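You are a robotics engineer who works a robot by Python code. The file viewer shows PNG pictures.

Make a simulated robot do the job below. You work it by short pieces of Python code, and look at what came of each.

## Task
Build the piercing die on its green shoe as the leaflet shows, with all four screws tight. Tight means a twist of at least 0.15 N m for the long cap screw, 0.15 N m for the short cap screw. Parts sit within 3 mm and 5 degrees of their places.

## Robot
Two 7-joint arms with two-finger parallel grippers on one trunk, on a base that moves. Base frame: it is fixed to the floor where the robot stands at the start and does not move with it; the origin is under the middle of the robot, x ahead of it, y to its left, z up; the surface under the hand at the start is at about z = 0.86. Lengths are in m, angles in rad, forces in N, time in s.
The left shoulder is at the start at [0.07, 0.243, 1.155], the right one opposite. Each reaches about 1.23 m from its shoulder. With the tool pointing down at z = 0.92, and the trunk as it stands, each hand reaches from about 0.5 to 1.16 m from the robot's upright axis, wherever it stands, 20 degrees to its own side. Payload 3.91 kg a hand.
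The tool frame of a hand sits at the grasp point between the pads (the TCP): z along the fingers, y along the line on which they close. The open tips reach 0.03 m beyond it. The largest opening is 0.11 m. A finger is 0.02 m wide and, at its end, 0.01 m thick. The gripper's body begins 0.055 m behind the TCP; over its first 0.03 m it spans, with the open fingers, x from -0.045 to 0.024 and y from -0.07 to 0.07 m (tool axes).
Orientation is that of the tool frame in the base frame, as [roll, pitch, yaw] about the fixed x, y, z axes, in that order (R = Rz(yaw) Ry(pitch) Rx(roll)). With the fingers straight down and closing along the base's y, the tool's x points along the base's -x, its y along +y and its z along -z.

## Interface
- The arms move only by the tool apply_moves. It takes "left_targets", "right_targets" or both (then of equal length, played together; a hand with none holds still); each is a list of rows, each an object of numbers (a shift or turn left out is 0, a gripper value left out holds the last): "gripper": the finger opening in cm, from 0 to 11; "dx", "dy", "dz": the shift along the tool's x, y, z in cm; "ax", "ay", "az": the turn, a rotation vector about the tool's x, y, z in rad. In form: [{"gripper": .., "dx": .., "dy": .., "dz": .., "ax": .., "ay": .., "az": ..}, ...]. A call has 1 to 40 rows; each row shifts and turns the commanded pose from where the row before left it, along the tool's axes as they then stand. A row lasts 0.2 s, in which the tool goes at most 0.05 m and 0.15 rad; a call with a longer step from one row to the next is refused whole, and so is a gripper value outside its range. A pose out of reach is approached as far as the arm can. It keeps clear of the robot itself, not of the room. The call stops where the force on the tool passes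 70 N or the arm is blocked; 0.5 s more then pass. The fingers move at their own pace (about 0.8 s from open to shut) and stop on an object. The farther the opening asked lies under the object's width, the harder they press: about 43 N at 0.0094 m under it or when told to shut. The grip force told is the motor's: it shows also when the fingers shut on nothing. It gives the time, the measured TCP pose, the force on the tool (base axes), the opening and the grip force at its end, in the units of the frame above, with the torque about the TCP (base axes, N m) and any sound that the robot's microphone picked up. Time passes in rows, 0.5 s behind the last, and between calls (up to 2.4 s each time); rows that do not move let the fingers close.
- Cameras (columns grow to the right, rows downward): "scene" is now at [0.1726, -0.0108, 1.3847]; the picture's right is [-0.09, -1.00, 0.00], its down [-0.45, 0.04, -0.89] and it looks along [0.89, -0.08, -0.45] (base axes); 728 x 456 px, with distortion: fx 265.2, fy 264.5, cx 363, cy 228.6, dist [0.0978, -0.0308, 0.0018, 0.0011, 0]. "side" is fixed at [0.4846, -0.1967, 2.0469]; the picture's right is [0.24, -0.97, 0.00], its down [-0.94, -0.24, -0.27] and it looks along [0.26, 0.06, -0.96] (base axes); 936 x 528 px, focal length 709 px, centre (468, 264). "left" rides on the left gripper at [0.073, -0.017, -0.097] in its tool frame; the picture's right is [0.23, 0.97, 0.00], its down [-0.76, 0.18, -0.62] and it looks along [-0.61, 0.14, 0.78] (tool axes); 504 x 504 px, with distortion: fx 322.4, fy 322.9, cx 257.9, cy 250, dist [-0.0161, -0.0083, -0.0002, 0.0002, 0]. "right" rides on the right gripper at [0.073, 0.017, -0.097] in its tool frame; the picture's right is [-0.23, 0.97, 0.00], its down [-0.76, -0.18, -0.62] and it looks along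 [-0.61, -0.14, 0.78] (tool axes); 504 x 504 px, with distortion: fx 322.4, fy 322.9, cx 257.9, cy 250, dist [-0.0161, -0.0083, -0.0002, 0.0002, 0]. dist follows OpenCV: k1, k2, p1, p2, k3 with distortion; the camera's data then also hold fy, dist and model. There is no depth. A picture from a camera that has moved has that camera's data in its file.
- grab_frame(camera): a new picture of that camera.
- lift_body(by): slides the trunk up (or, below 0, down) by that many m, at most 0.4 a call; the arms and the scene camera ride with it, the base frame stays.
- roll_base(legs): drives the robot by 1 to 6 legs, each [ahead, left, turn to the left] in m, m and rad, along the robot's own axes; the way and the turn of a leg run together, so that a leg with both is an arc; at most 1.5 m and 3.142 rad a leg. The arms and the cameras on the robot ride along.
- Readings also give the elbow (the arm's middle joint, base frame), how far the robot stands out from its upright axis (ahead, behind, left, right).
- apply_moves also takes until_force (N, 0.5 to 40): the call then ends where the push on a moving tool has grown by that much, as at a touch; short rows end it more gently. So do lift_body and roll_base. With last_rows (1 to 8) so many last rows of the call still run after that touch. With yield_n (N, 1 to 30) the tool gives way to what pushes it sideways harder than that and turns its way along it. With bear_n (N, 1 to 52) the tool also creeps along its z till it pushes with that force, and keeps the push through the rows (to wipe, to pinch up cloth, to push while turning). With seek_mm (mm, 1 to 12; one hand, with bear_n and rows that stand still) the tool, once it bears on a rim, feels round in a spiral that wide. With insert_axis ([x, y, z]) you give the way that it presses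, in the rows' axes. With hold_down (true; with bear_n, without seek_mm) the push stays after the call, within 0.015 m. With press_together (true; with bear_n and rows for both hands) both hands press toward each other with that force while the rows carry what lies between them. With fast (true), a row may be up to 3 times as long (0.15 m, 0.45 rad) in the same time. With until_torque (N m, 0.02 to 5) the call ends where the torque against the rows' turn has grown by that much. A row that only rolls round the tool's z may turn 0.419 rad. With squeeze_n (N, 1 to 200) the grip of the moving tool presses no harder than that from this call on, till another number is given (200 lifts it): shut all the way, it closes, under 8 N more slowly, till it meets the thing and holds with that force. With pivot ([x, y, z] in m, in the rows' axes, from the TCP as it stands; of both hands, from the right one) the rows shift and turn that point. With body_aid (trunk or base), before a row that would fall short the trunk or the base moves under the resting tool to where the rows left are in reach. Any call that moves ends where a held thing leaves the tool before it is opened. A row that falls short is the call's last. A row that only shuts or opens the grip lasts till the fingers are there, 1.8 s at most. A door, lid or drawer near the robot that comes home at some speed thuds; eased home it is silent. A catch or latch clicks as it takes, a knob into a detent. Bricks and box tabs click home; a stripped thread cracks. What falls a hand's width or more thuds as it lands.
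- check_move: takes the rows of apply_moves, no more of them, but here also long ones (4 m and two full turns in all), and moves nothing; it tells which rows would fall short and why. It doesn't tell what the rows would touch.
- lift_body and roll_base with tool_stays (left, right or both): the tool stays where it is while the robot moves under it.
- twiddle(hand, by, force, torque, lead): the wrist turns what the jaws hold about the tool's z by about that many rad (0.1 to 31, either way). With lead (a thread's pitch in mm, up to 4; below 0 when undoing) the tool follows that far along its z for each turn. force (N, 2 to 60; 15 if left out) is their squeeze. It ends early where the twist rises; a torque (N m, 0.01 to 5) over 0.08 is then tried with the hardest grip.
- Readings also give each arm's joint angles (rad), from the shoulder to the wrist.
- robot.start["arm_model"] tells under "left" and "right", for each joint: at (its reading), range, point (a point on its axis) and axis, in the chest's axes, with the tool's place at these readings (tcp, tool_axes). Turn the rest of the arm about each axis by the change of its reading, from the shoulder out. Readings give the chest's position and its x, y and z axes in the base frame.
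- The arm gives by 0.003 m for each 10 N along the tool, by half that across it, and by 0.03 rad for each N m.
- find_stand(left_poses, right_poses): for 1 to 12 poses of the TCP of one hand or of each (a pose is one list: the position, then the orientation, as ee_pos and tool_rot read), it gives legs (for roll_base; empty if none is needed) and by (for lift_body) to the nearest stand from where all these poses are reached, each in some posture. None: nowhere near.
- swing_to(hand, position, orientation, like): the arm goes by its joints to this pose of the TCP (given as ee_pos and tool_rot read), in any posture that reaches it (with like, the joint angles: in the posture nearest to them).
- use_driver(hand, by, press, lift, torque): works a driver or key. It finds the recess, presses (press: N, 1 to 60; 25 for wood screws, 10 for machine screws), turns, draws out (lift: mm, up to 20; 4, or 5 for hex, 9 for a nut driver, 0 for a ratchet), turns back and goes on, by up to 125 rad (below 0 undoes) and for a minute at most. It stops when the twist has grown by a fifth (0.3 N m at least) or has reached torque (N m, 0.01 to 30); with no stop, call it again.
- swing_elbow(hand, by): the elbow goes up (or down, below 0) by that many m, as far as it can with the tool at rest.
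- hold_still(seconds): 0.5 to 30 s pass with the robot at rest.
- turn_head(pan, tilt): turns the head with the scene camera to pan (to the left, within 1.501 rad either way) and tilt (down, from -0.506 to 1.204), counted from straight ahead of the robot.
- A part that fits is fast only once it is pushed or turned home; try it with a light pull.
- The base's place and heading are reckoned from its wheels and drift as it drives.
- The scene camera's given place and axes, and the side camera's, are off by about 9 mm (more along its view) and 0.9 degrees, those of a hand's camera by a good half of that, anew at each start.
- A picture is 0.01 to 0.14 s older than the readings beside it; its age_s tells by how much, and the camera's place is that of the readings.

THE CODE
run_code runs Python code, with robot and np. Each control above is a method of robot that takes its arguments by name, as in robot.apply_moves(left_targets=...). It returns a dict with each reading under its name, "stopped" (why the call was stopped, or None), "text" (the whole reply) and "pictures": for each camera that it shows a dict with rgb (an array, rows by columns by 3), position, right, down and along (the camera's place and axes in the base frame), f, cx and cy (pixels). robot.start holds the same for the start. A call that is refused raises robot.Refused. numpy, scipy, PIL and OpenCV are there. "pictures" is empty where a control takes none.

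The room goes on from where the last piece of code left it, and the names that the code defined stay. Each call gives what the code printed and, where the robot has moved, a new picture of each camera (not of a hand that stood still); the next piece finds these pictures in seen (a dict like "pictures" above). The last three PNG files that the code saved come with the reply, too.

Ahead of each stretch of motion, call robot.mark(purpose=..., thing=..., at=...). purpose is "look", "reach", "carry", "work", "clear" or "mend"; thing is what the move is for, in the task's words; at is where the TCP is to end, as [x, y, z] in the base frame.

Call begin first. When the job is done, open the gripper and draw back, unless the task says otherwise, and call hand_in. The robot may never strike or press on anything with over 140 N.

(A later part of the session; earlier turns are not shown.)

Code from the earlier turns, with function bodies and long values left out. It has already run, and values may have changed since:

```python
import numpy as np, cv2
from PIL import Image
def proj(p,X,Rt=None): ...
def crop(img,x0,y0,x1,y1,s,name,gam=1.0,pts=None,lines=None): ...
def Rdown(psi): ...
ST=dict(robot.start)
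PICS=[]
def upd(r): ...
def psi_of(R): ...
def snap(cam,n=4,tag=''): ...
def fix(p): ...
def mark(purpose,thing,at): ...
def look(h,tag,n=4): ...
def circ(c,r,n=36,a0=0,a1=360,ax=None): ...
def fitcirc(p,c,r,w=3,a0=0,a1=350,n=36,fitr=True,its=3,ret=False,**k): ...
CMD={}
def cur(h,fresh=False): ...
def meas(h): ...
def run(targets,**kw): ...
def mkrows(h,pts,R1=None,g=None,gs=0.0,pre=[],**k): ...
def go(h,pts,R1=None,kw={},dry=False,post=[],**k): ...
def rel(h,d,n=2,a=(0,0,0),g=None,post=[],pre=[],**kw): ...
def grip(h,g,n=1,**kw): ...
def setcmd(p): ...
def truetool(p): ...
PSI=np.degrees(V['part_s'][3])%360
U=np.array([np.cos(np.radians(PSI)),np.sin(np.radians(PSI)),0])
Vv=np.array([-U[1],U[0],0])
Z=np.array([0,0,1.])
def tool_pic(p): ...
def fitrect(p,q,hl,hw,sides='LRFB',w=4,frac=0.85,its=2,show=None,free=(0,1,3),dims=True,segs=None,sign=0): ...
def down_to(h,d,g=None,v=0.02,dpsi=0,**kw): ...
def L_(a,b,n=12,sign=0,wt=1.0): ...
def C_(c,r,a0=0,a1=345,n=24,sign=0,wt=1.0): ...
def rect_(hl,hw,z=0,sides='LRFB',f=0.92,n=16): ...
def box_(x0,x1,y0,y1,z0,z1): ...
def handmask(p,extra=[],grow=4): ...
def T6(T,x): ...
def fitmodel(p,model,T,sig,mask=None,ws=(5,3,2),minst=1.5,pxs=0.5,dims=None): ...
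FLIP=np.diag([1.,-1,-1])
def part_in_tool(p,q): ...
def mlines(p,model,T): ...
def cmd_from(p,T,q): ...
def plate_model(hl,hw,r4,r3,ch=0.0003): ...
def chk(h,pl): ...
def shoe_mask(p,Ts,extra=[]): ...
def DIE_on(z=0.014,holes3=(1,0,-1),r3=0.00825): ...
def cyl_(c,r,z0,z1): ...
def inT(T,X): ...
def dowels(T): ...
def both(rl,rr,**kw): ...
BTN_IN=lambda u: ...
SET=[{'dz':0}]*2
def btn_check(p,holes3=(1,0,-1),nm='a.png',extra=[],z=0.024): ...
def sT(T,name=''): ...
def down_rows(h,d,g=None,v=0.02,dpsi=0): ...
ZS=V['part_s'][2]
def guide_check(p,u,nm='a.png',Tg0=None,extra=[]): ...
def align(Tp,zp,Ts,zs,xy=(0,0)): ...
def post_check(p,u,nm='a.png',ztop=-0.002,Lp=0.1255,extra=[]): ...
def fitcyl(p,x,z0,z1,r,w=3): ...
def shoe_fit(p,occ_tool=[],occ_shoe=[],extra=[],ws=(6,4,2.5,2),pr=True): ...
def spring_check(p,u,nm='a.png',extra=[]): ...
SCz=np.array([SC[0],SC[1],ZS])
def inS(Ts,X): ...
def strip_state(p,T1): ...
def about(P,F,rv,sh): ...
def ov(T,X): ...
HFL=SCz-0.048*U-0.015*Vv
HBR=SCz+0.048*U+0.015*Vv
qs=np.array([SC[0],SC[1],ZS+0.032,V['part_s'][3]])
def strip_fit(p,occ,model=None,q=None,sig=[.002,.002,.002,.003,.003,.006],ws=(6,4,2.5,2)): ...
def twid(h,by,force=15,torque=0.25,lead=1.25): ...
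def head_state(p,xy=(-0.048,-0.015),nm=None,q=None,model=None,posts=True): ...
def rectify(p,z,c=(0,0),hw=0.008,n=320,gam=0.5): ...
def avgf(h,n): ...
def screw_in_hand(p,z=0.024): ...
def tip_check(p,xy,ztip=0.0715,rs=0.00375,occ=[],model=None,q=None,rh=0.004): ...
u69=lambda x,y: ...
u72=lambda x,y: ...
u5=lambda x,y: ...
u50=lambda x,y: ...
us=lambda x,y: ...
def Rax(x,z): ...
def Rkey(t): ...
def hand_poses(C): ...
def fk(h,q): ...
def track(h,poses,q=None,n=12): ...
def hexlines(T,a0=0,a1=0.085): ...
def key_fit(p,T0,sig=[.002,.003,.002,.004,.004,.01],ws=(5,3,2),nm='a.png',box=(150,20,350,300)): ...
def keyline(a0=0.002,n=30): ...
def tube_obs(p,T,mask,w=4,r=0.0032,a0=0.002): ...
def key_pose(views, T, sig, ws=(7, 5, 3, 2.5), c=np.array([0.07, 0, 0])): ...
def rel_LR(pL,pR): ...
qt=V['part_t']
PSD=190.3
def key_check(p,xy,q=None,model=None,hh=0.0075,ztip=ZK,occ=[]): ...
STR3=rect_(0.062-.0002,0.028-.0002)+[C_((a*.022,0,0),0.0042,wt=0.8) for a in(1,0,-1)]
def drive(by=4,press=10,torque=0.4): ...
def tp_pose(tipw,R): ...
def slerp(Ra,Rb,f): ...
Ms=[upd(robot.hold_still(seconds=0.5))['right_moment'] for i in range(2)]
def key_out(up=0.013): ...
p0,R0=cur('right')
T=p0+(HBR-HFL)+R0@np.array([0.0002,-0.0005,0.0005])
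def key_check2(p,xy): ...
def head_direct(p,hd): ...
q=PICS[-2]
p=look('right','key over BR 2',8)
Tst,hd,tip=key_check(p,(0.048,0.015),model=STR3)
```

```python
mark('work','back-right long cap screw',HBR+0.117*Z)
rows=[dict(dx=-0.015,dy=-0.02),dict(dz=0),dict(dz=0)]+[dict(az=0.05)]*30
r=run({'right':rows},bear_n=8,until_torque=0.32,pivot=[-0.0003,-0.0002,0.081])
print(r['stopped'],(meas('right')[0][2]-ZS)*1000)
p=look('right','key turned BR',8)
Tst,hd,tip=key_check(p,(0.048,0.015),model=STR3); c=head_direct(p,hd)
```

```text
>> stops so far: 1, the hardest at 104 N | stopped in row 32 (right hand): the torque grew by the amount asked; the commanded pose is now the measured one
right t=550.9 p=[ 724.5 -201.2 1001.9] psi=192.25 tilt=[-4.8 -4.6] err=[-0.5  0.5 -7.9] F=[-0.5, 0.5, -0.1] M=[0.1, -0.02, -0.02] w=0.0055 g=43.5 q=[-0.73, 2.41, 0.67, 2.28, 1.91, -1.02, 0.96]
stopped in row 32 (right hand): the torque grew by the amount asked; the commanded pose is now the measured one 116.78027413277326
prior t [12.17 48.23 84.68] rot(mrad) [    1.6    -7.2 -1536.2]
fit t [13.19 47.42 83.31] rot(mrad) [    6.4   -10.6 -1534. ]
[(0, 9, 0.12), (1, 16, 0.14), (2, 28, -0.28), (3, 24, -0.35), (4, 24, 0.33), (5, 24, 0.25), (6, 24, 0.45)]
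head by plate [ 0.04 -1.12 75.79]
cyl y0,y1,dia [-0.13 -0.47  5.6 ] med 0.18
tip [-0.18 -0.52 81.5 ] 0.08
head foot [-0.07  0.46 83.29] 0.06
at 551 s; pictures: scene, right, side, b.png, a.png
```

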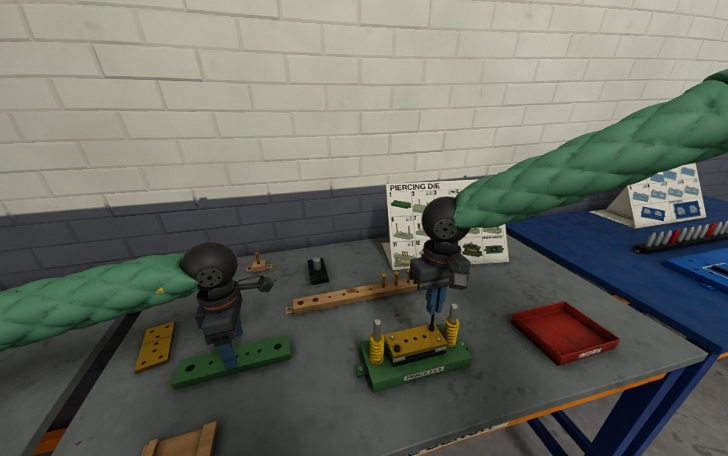

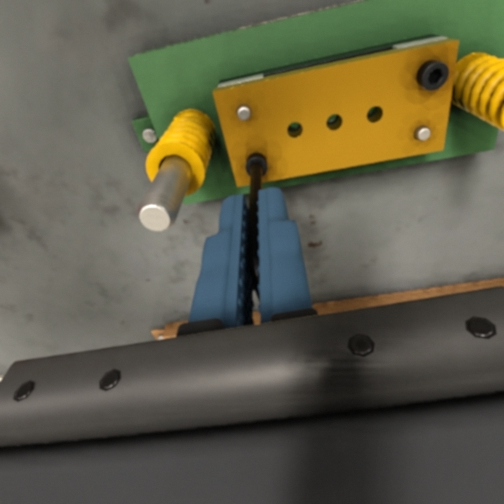

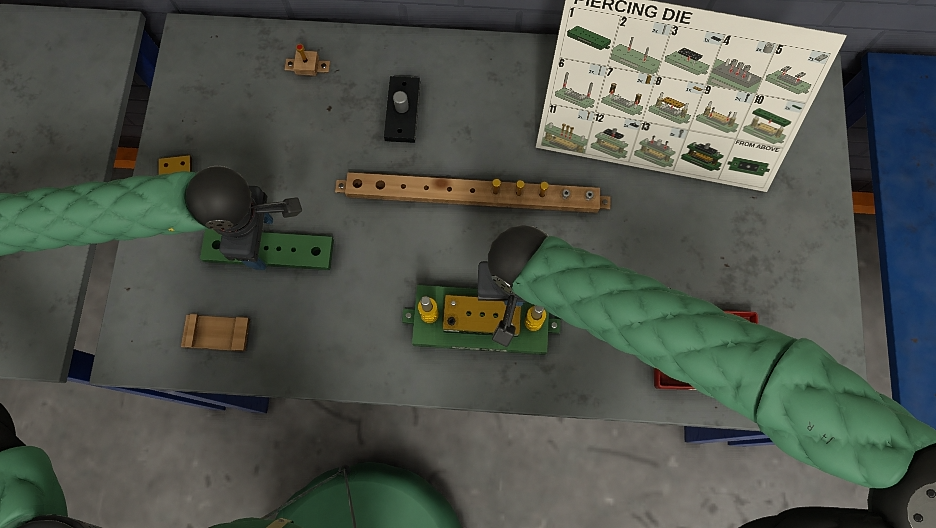

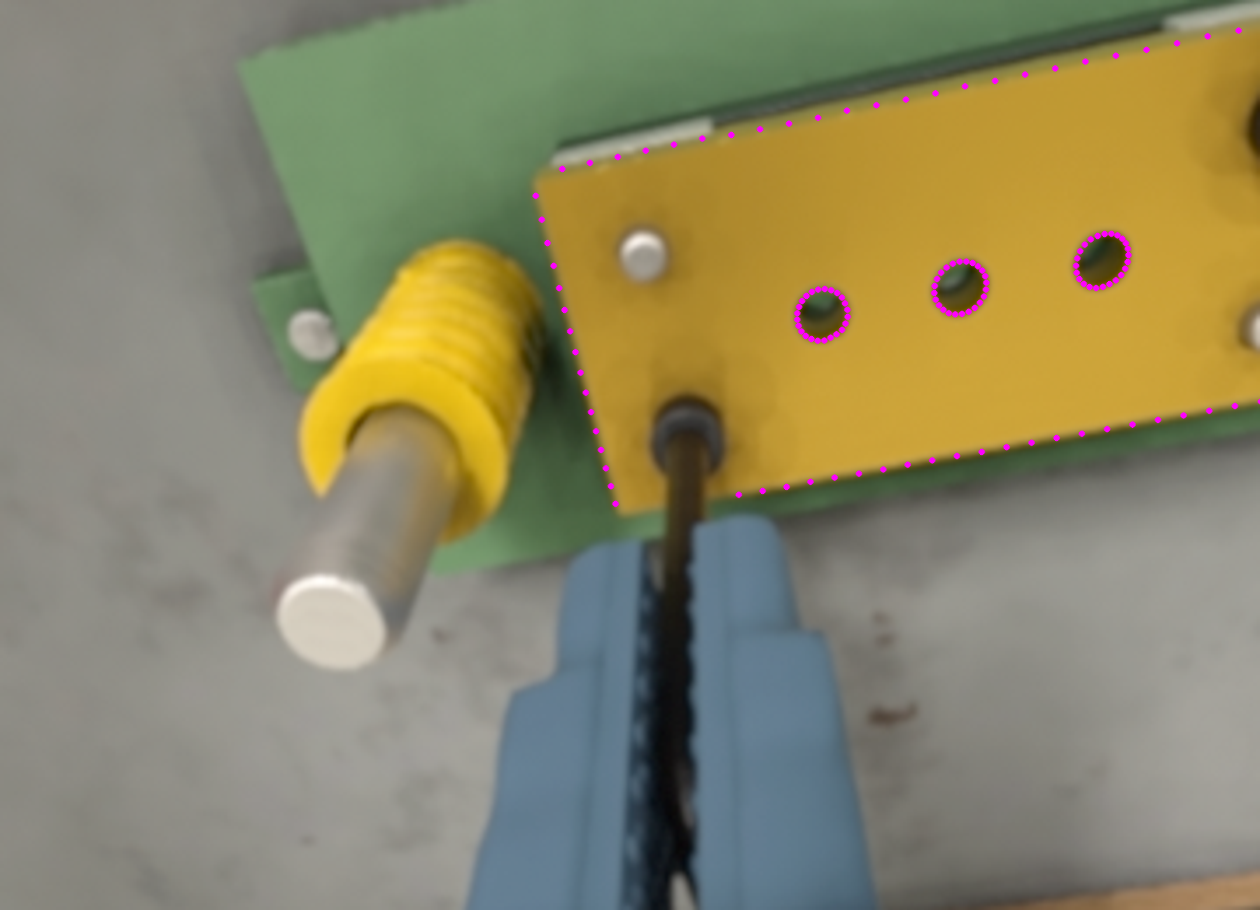

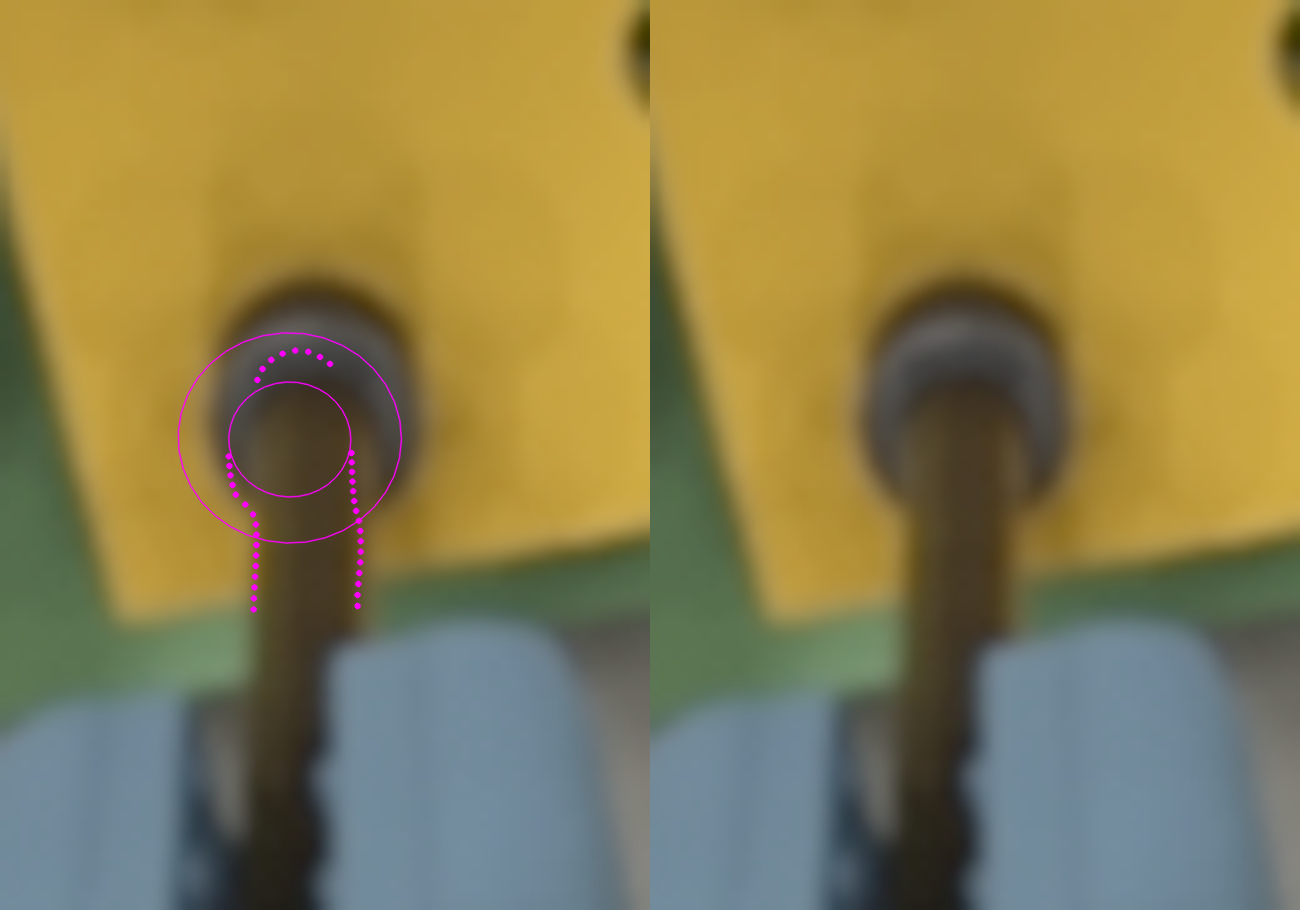

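```python
CMD['right']=meas('right'); p0,R0=cur('right'); PARK=np.array([0.76,-0.44,1.13])
mark('clear','hex key',PARK)
rows=mkrows('right',[np.array([p0[0],p0[1],1.135]),PARK],Rdown(PSD),rad=0.04,pre=[dict(dz=-0.25),dict(dz=-0.4),dict(dz=-0.6)],rs=(0.2,1))
r=run({'right':rows})
p=look('left','over top plate 2')
TOP=rect_(0.112,0.028)+[C_((a*.087,0,0),0.0083,wt=0.7) for a in(1,-1)]+[C_((a*.048,0,0),0.004,wt=0.7) for a in(1,-1)]+[C_((a*.022,0,0),0.0042,wt=0.7) for a in(1,0,-1)]
T0=part_in_tool(p,qt); sT(T0,'prior')
Tt,e,rp=fitmodel(p,TOP,T0,[.003,.003,.002,.003,.003,.02],handmask(p,grow=2),ws=(7,4,2.5,2)); sT(Tt,'top'); print(rp)
crop(p['rgb'],130,0,400,350,3,'a.png',0.7,pts=e);
```

```text
>> stops so far: 1, the hardest at 104 N
right t=554.6 p=[ 758.3 -440.1 1130.8] psi=189.95 tilt=[ 0.6 -4.3] err=[-1.7 -0.1  0.8] F=[-0.4, -0.2, -0.7] M=[-0.03, 0.0, 0.01] w=0.0055 g=42.6 q=[-0.45, 1.98, 0.6, 2.07, 1.94, -1.49, 0.52]
prior t [-2.59  1.14 51.08] rot(mrad) [-2.  -2.4 -3.8]
top t [-3.31  1.54 51.28] rot(mrad) [-0.9  0.6 -2. ]
[(0, 16, 0.02), (2, 44, 0.06), (3, 41, 0.01), (5, 24, 0.54), (6, 24, -0.43), (7, 24, 0.06), (8, 24, 0.21), (9, 24, 0.27), (10, 24, 0.27)]
at 555 s; pictures: scene, right, side, a.png
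```

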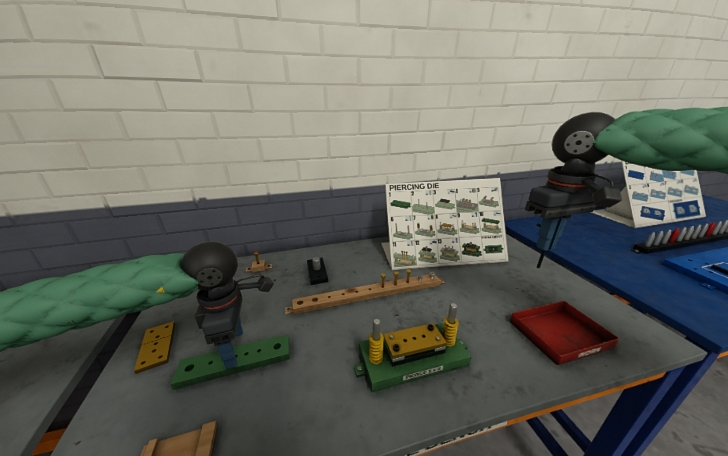

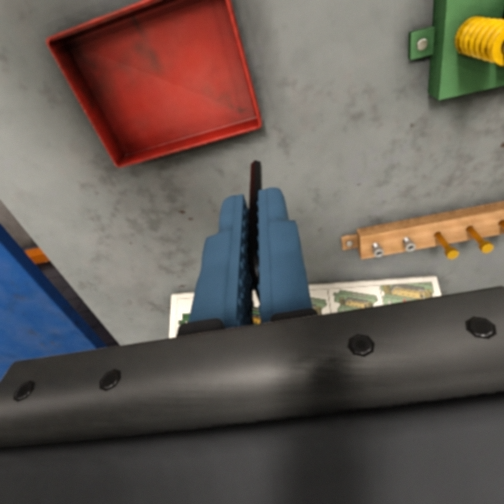

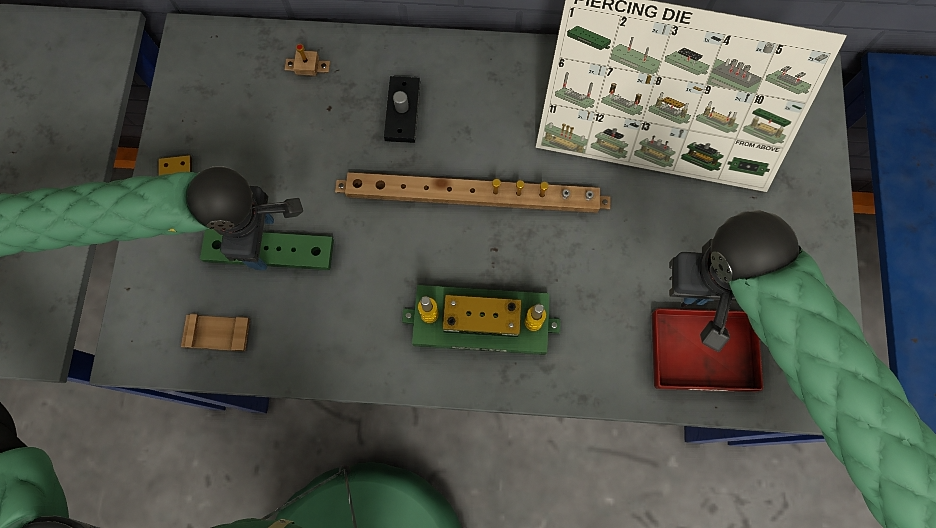

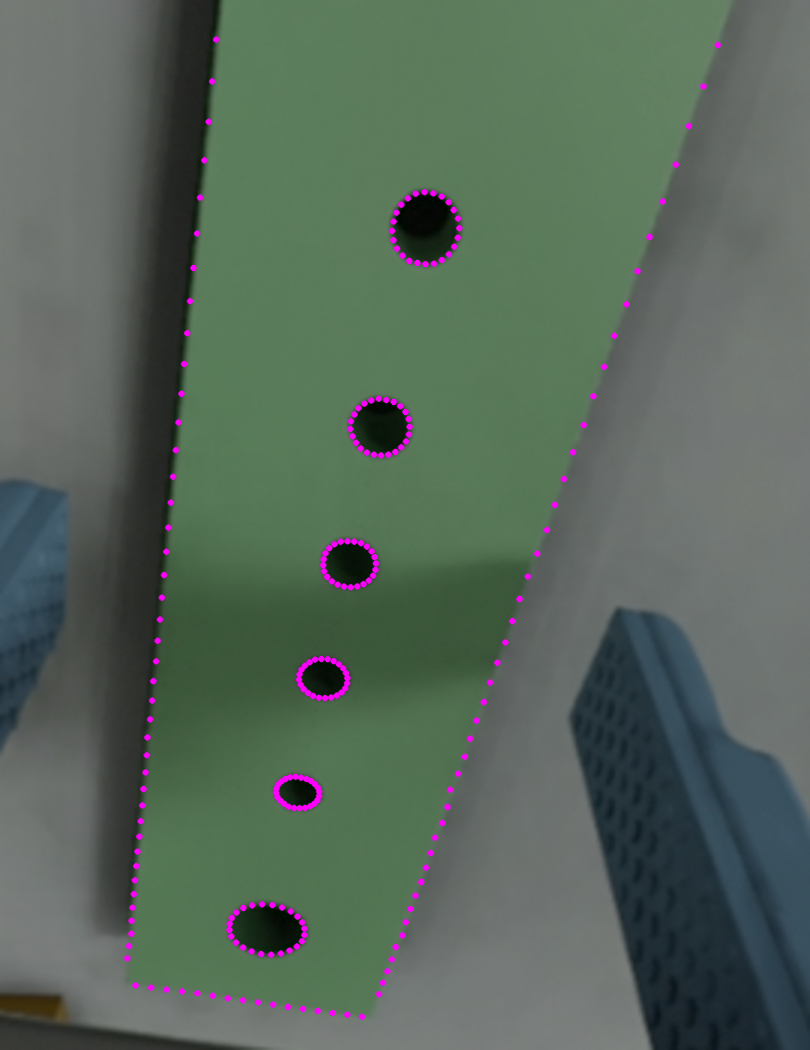

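```python
mark('reach','top plate',np.array([qt[0],qt[1],qt[2]+0.0155]))
r=down_to('left',[-0.0027,0.0012,0.0355],g=0,dpsi=0.1,until_force=15)
p=look('left','top gripped')
Tt,e,rp=fitmodel(p,TOP,(np.array([0,0,0.0158]),FLIP),[.003,.003,.002,.005,.005,.02],handmask(p,grow=2),ws=(7,4,2.5,2)); sT(Tt,'top'); print(rp)
crop(p['rgb'],130,0,400,350,3,'a.png',0.7,pts=e);
```

```text
>> left_mean force: [-0.09, -0.98, 0.11] | right_mean force: [-0.08, 0.07, -0.1] | stops so far: 1, the hardest at 104 N
left t=557.4 p=[733.4 236.  891.2] psi=280.02 tilt=[ 2.  -0.4] err=[ 1.5 -1.1  0.9] F=[-0.8, -0.6, -0.3] M=[0.08, -0.42, 0.1] w=0.0558 g=42.7 q=[1.32, 1.03, -1.44, 2.25, -1.73, 1.58, -0.19]
top t [-0.98  0.17 15.73] rot(mrad) [ 4.5  1.5 -2. ]
[(2, 28, 0.07), (3, 25, 0.02), (6, 24, -0.76), (7, 24, 0.06), (8, 24, 0.07), (9, 24, 0.07), (10, 24, 0.18)]
at 557 s; pictures: scene, left, side, a.png
```

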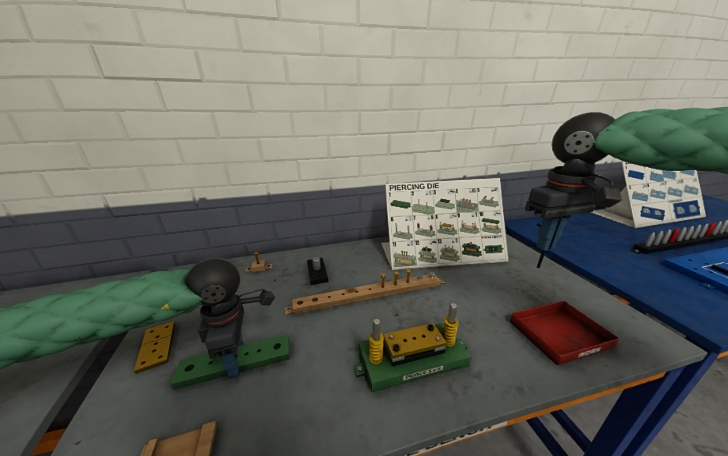

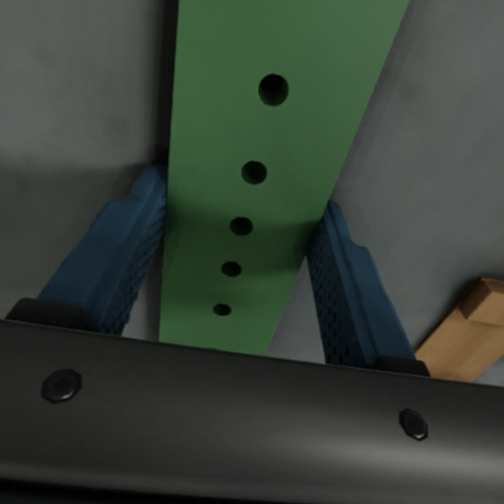

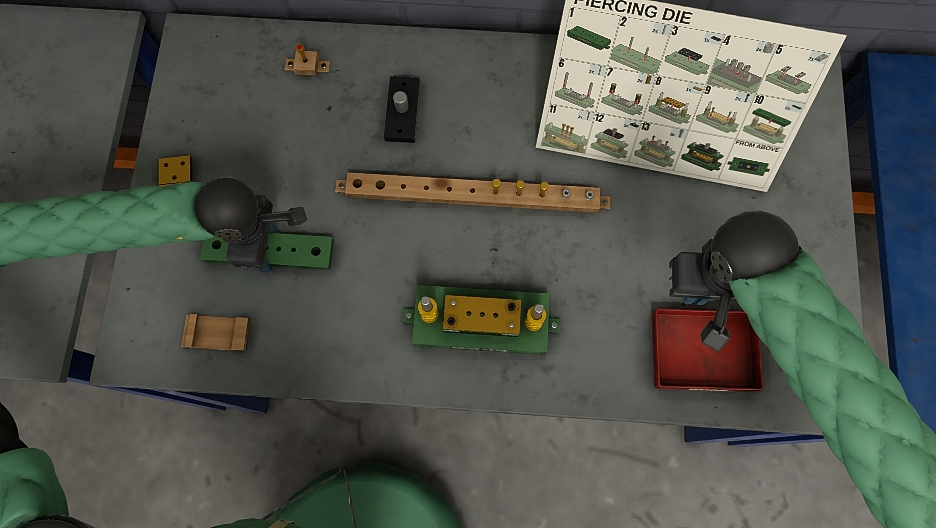

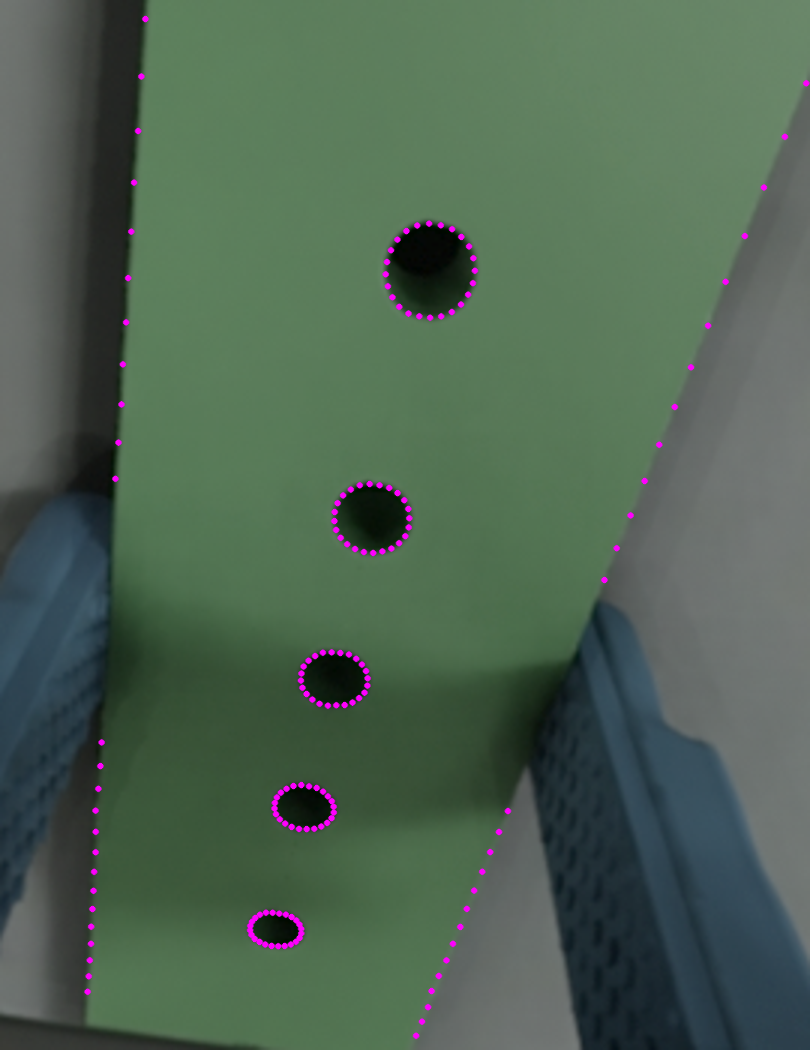

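```python
mark('carry','top plate',SCz+(0.078+0.0157)*Z)
r=rel('left',[0,0,-0.014],4,post=SET)
p=look('left','top lifted')
Tt1,e,rp=fitmodel(p,TOP,Tt,[.003,.003,.002,.01,.01,.02],handmask(p,grow=2),ws=(5,3,2)); sT(Tt1,'top')
r=upd(robot.hold_still(seconds=1.0)); print(r['left_mean force'],r['left_moment'])
p=look('left','top lifted 2')
Tt2,e,rp=fitmodel(p,TOP,Tt1,[.003,.003,.002,.01,.01,.02],handmask(p,grow=2),ws=(5,3,2)); sT(Tt2,'top')
```

```text
>> left_mean force: [-0.17, -0.16, -15.48] | right_mean force: [0.01, -0.15, -0.25] | stops so far: 1, the hardest at 104 N
left t=559.3 p=[731.7 235.7 904.8] psi=280.03 tilt=[-0.9  2.1] err=[-0.4 -1.2  0.3] F=[-0.4, -0.3, -15.6] M=[-0.01, -0.01, 0.01] w=0.0558 g=43.1 q=[1.33, 1.04, -1.42, 2.26, -1.7, 1.6, -0.19]
top t [-1.02  0.21 15.78] rot(mrad) [13.2  2.8 -0.7]
[0.01, 0.18, -14.89] [0.02, 0.01, -0.01]
top t [-1.    0.23 15.75] rot(mrad) [15.9  2.9 -0.6]
at 560 s; pictures: scene, left, side
```

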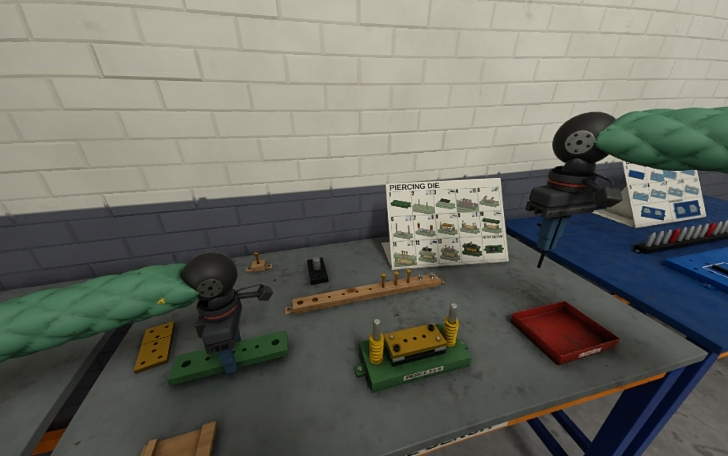

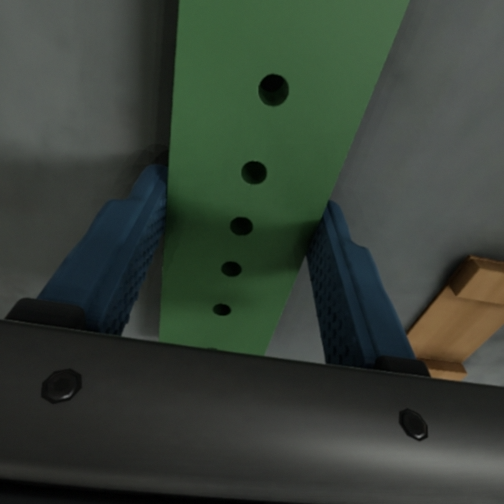

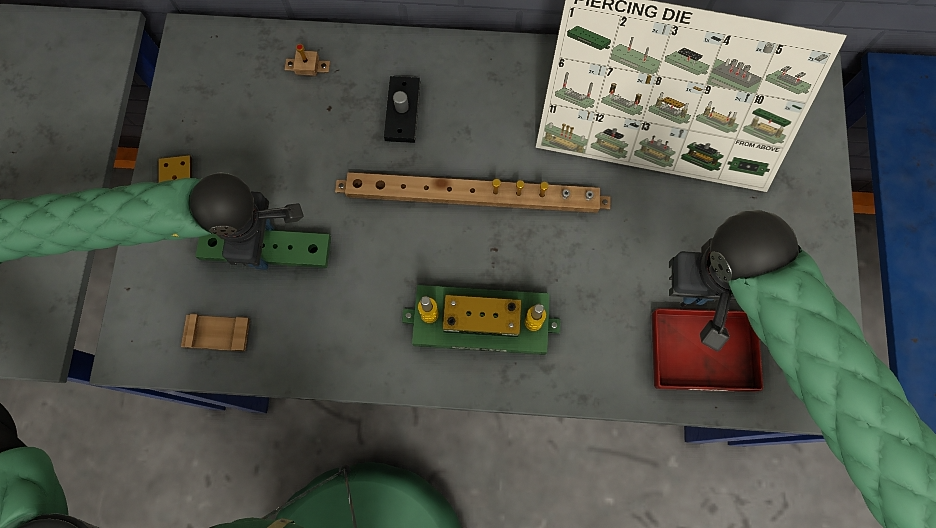

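```python
s0=fix(snap('side',10)); sc0=fix(snap('scene',10))
p0=cur('left')[0]; T=SCz+(0.104+0.009+0.0337)*Z+0.001*U
a=np.array([p0[0]-0.004,p0[1]-0.03,1.055]); b=np.array([T[0],T[1],1.055])
r=go('left',[a,b,T],PSI,rad=[0.09,0.025],v=0.036,ramp=3,post=SET+SET)
p=look('left','top over posts',6); s1=fix(snap('side',10)); sc1=fix(snap('scene',10))
Tt,e,rp=fitmodel(p,TOP,(Tt2[0],FLIP),[.003,.003,.002,.004,.01,.02],handmask(p,grow=2),ws=(5,3,2)); sT(Tt,'top'); print(rp)
Ts,e3=shoe_fit(p,[inT(Tt,box_(-.112,.112,-.028,.028,0,-.018))],[])
d,rz=align(Tt,-0.018,Ts,0.104)
crop(p['rgb'],100,0,430,350,3,'a.png',0.6,pts=np.vstack([e,e3]))
Image.fromarray(np.vstack([crop(q['rgb'],395,270,575,360,9,None,0.7) for q in(s0,s1)])).save('b.png')
```

```text
>> left_mean force: [0.19, -0.03, -15.18] | right_mean force: [0.01, -0.06, -0.14] | stops so far: 1, the hardest at 104 N
left t=565.5 p=[ 702.  -158.2 1031.2] psi=280.01 tilt=[-0.3  1.6] err=[-0.1 -0.2 -0.6] F=[0.3, -0.2, -15.2] M=[0.0, -0.03, 0.02] w=0.0558 g=43.8 q=[1.57, 0.24, -1.42, 2.0, -1.52, 1.71, 0.36]
top t [-1.02  0.19 15.81] rot(mrad) [ 1.6 -0.4 -1.7]
[(2, 28, -0.03), (3, 25, -0.04), (6, 24, -0.79), (7, 24, 0.1), (8, 24, 0.17), (9, 24, 0.1), (10, 24, 0.29)]
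prior t [ -0.88  -0.06 145.99] rot(mrad) [-0.   1.6 -4.5]
shoe t [ -0.89  -2.31 145.56] rot(mrad) [ 0.   1.5 -4.1]
[(3, 13, 0.01)]
shift [-0.03 -2.47  7.75] turn [-1.6  1.9 -2.4]
at 566 s; pictures: scene, left, side, a.png, b.png
```

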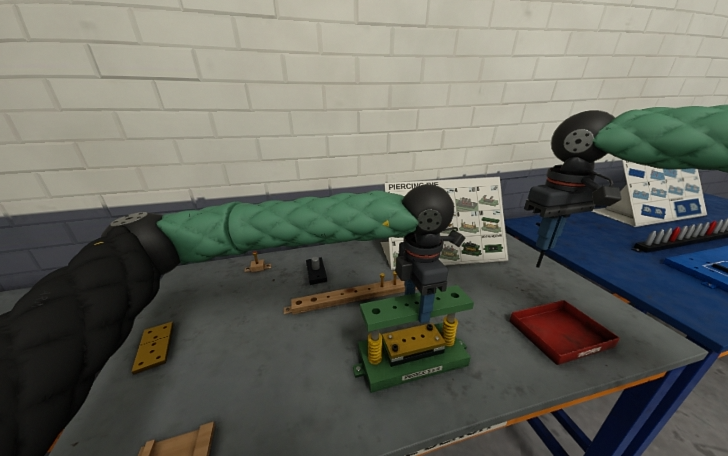

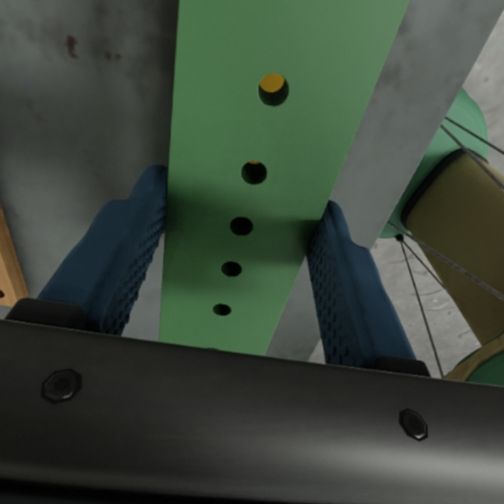

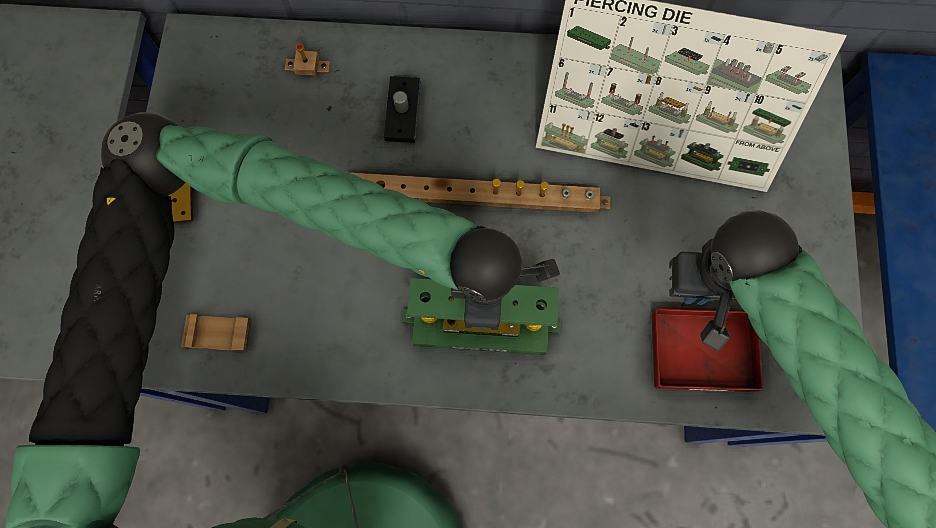

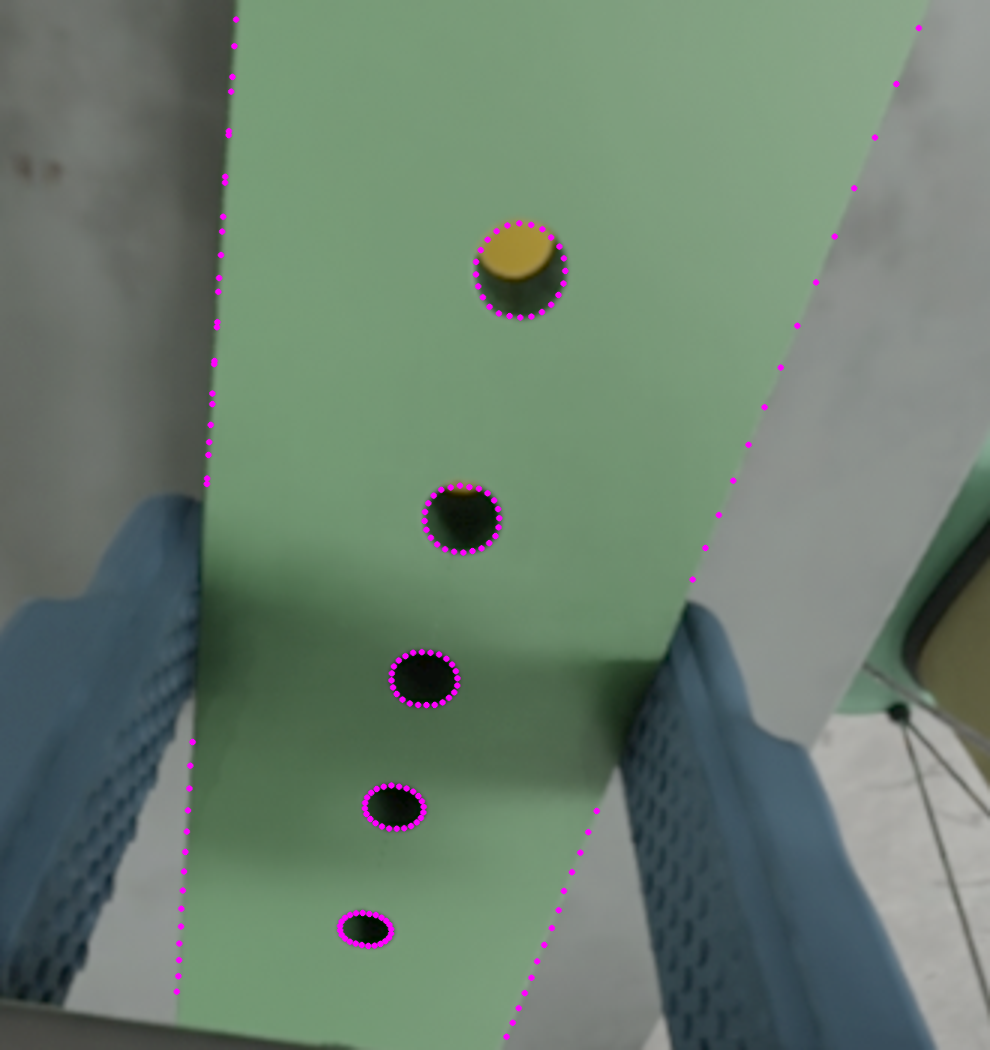

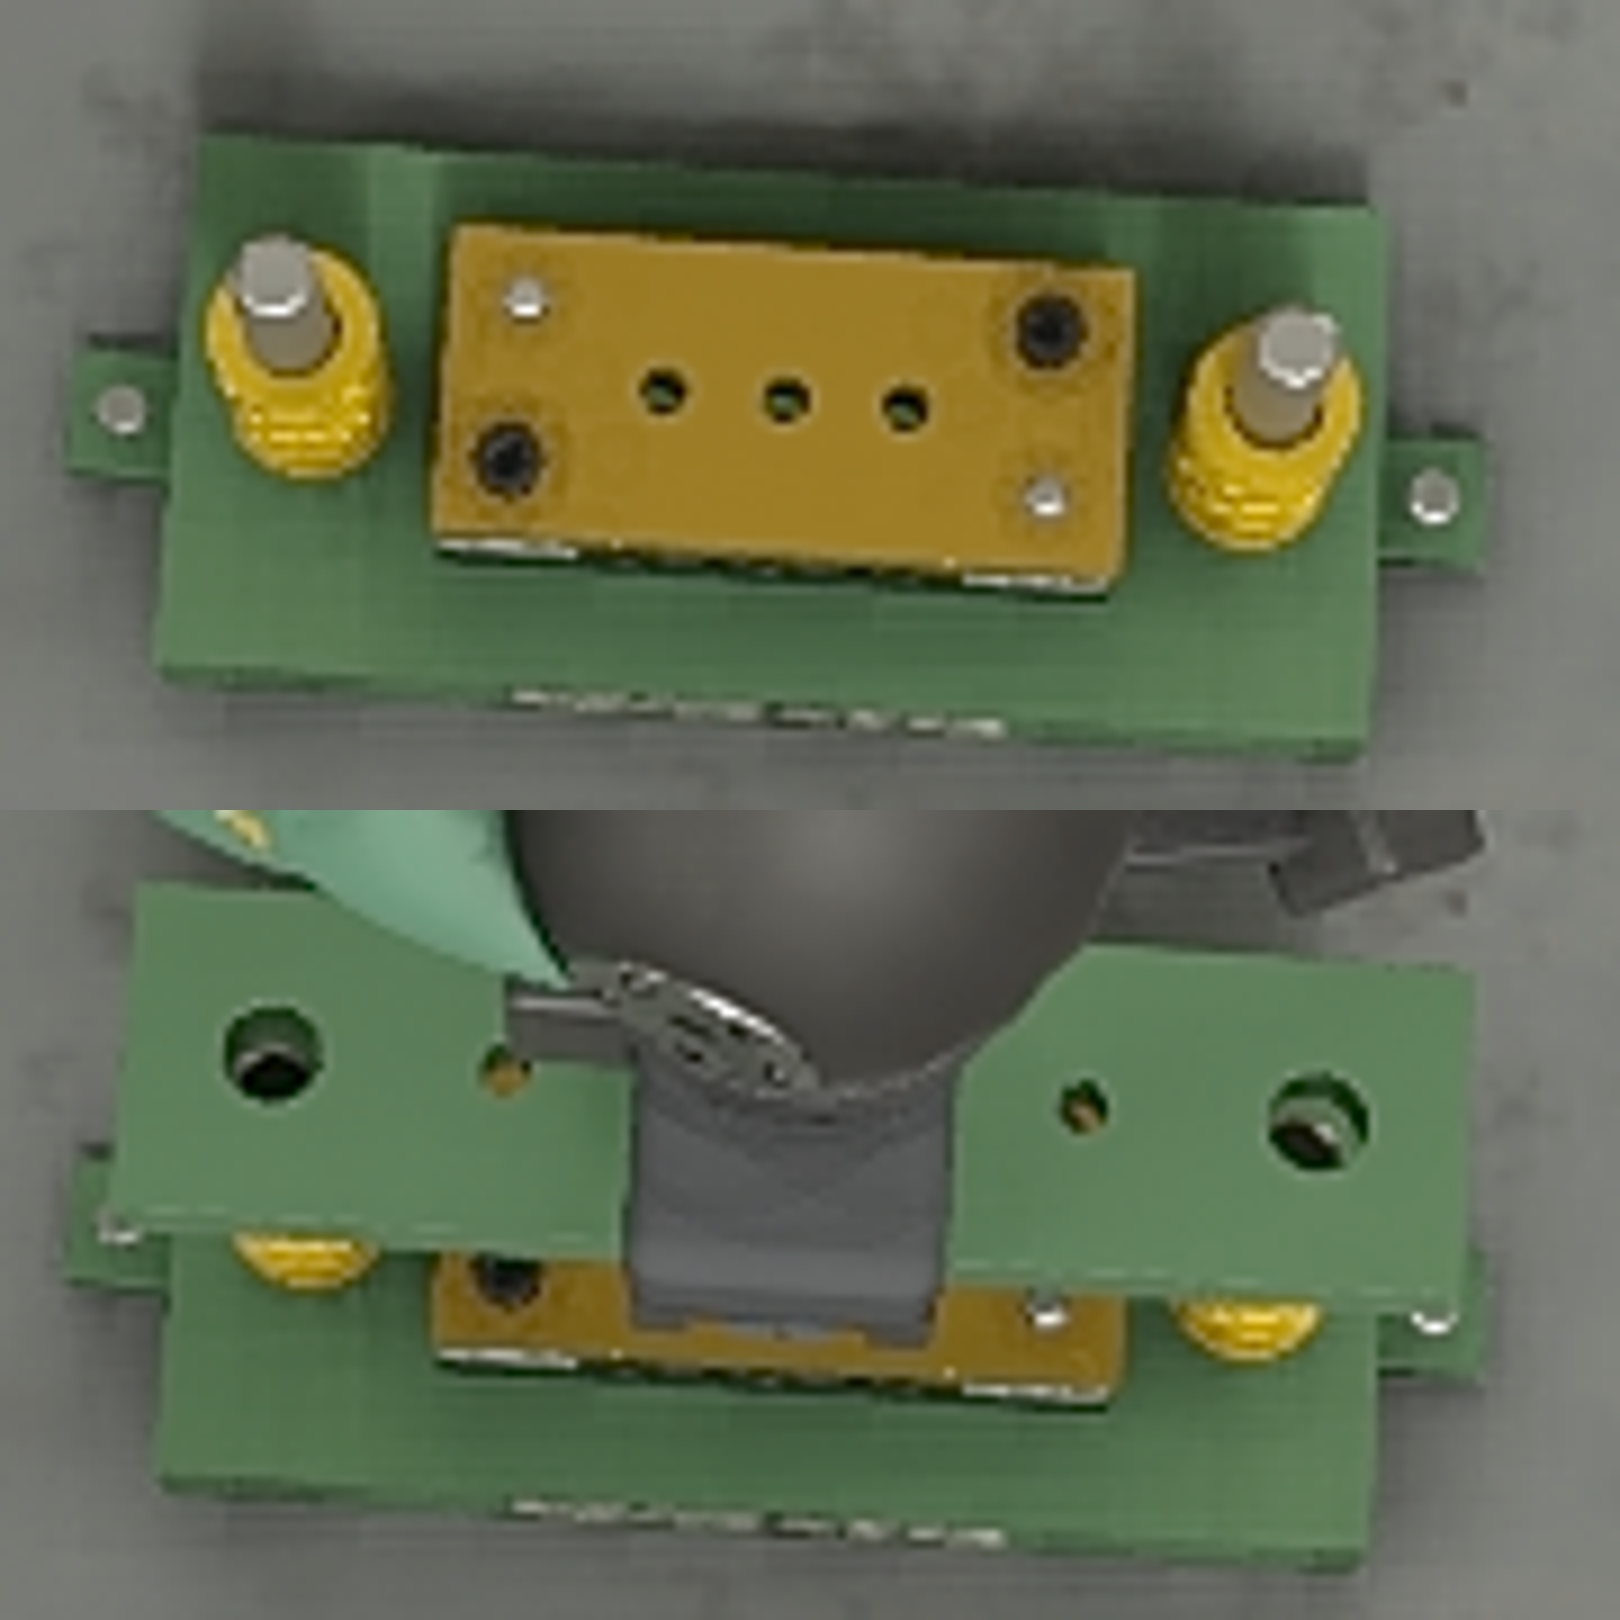

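```python
uv_=lambda X:np.round(np.array([(X-SCz)@U,(X-SCz)@Vv,(X-SCz)[2]])*1000,2)
POST={}
for s_,nm in((-1,'L'),(1,'R')):
    c=SCz+s_*0.087*U+0.1025*Z
    c1,r1,e1,ep=fitcirc(s0,c,0.0078,w=1.6,ret=True,a0=-60,a1=60,fitr=False); 
    c1b,r1b,e1b=fitcirc(s0,c,0.0075,w=1.6); print(nm,'post far arc',uv_(c1),round(e1,2),'full',uv_(c1b),round(r1b*2000,2),round(e1b,2)); POST[nm]=(c1,c1b)
def top_holes(s,zt):
    out=[];eps=[]
    for s_,nm in((-1,'L'),(1,'R')):
        c=SCz+s_*0.087*U; c[2]=zt
        c2,r2,e2,ep=fitcirc(s,c,0.0083,w=1.8,ret=True,sign=1); print(nm,'hole',uv_(c2),round(r2*2000,2),round(e2,2)); out.append(c2); eps.append(ep)
    return out,np.vstack(eps)
zt=np.mean([meas('left')[0][2],ST['left_ee_pos'][2]-0.0008])-0.0158; print(zt,ST['left_ee_pos'])
H2,eps=top_holes(s1,zt)
L=[proj(s0,circ(SCz+s_*0.087*U+0.1025*Z,0.008)) for s_ in(1,-1)]
Image.fromarray(np.vstack([crop(s0['rgb'],410,285,560,325,11,None,0.7,lines=L),crop(s1['rgb'],410,280,560,320,11,None,0.7,pts=eps,lines=[proj(s1,circ(np.r_[(SCz+s_*0.087*U)[:2],zt],0.0083)) for s_ in(1,-1)])])).save('b.png')
t,R=truetool(p); print('by arm',[uv_(inT((t,R),inT(Tt,np.array([s_*.087,0,0])))) for s_ in(-1,1)])
```

```text
L post far arc [-86.98   0.02 102.5 ] 0.58 full [-87.14   1.05 102.5 ] 13.69 0.39
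R post far arc [ 87.25  -0.97 102.5 ] 0.38 full [ 87.     0.34 102.5 ] 12.94 0.42
1.015709299371812 [0.7009, -0.1591, 1.0326]
L hole [-85.79   0.55 130.56] 16.19 0.12
R hole [ 88.21   0.2  130.56] 16.34 0.12
by arm [array([-86.91,   0.  , 130.44]), array([ 87.09,  -0.67, 130.09])]
at 566 s; pictures: b.png
```

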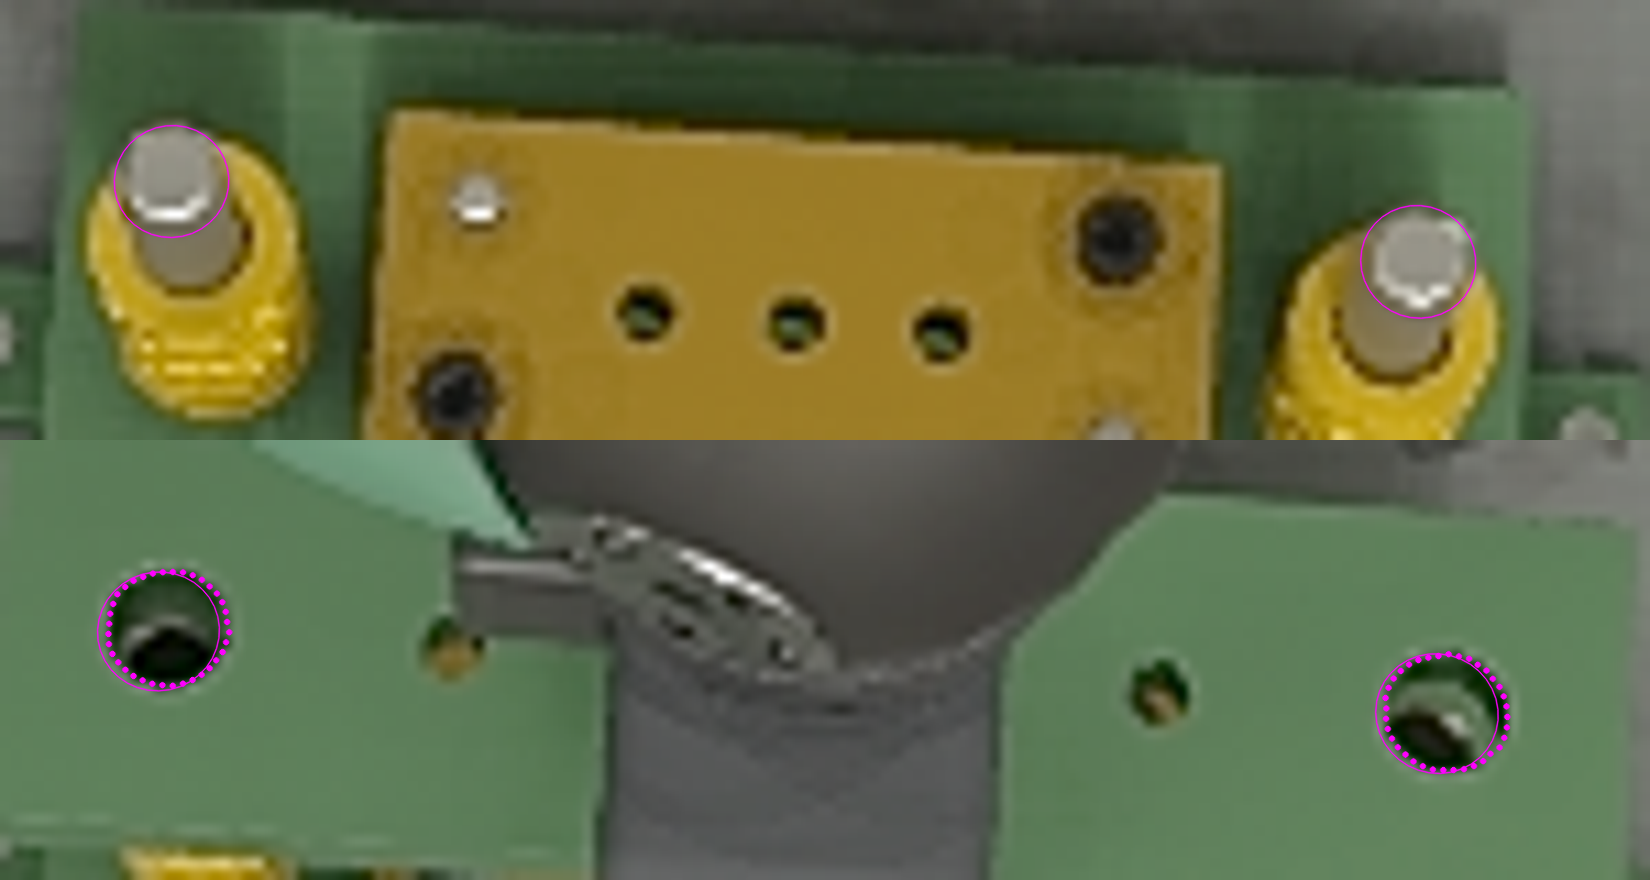

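```python
r=rel('left',[-0.001,0.0003,0.0048],3,a=(0,0.001,0.0015),post=SET)
s1=fix(snap('side',10)); zt=np.mean([meas('left')[0][2],ST['left_ee_pos'][2]-0.0008])-0.0158; print(zt)
H2,eps=top_holes(s1,zt)
crop(s1['rgb'],410,280,560,320,11,'b.png',0.7,pts=eps,lines=[proj(s1,circ(np.r_[(SCz+s_*0.087*U)[:2],zt],0.0083)) for s_ in(1,-1)]);
```

```text
>> left_mean force: [0.12, 0.14, -15.33] | right_mean force: [0.18, 0.02, 0.01] | stops so far: 1, the hardest at 104 N
left t=567.0 p=[ 702.5 -156.9 1028. ] psi=280.01 tilt=[2.8 3.3] err=[0.8 0.3 1. ] F=[-0.3, 0.4, -14.5] M=[0.03, 0.01, 0.02] w=0.0558 g=42.7 q=[1.56, 0.25, -1.42, 2.01, -1.53, 1.7, 0.37]
1.0120224623918603
L hole [-87.16  -0.67 126.87] 16.3 0.09
R hole [ 86.77  -0.96 126.87] 16.21 0.28
at 567 s; pictures: scene, left, side, b.png
```

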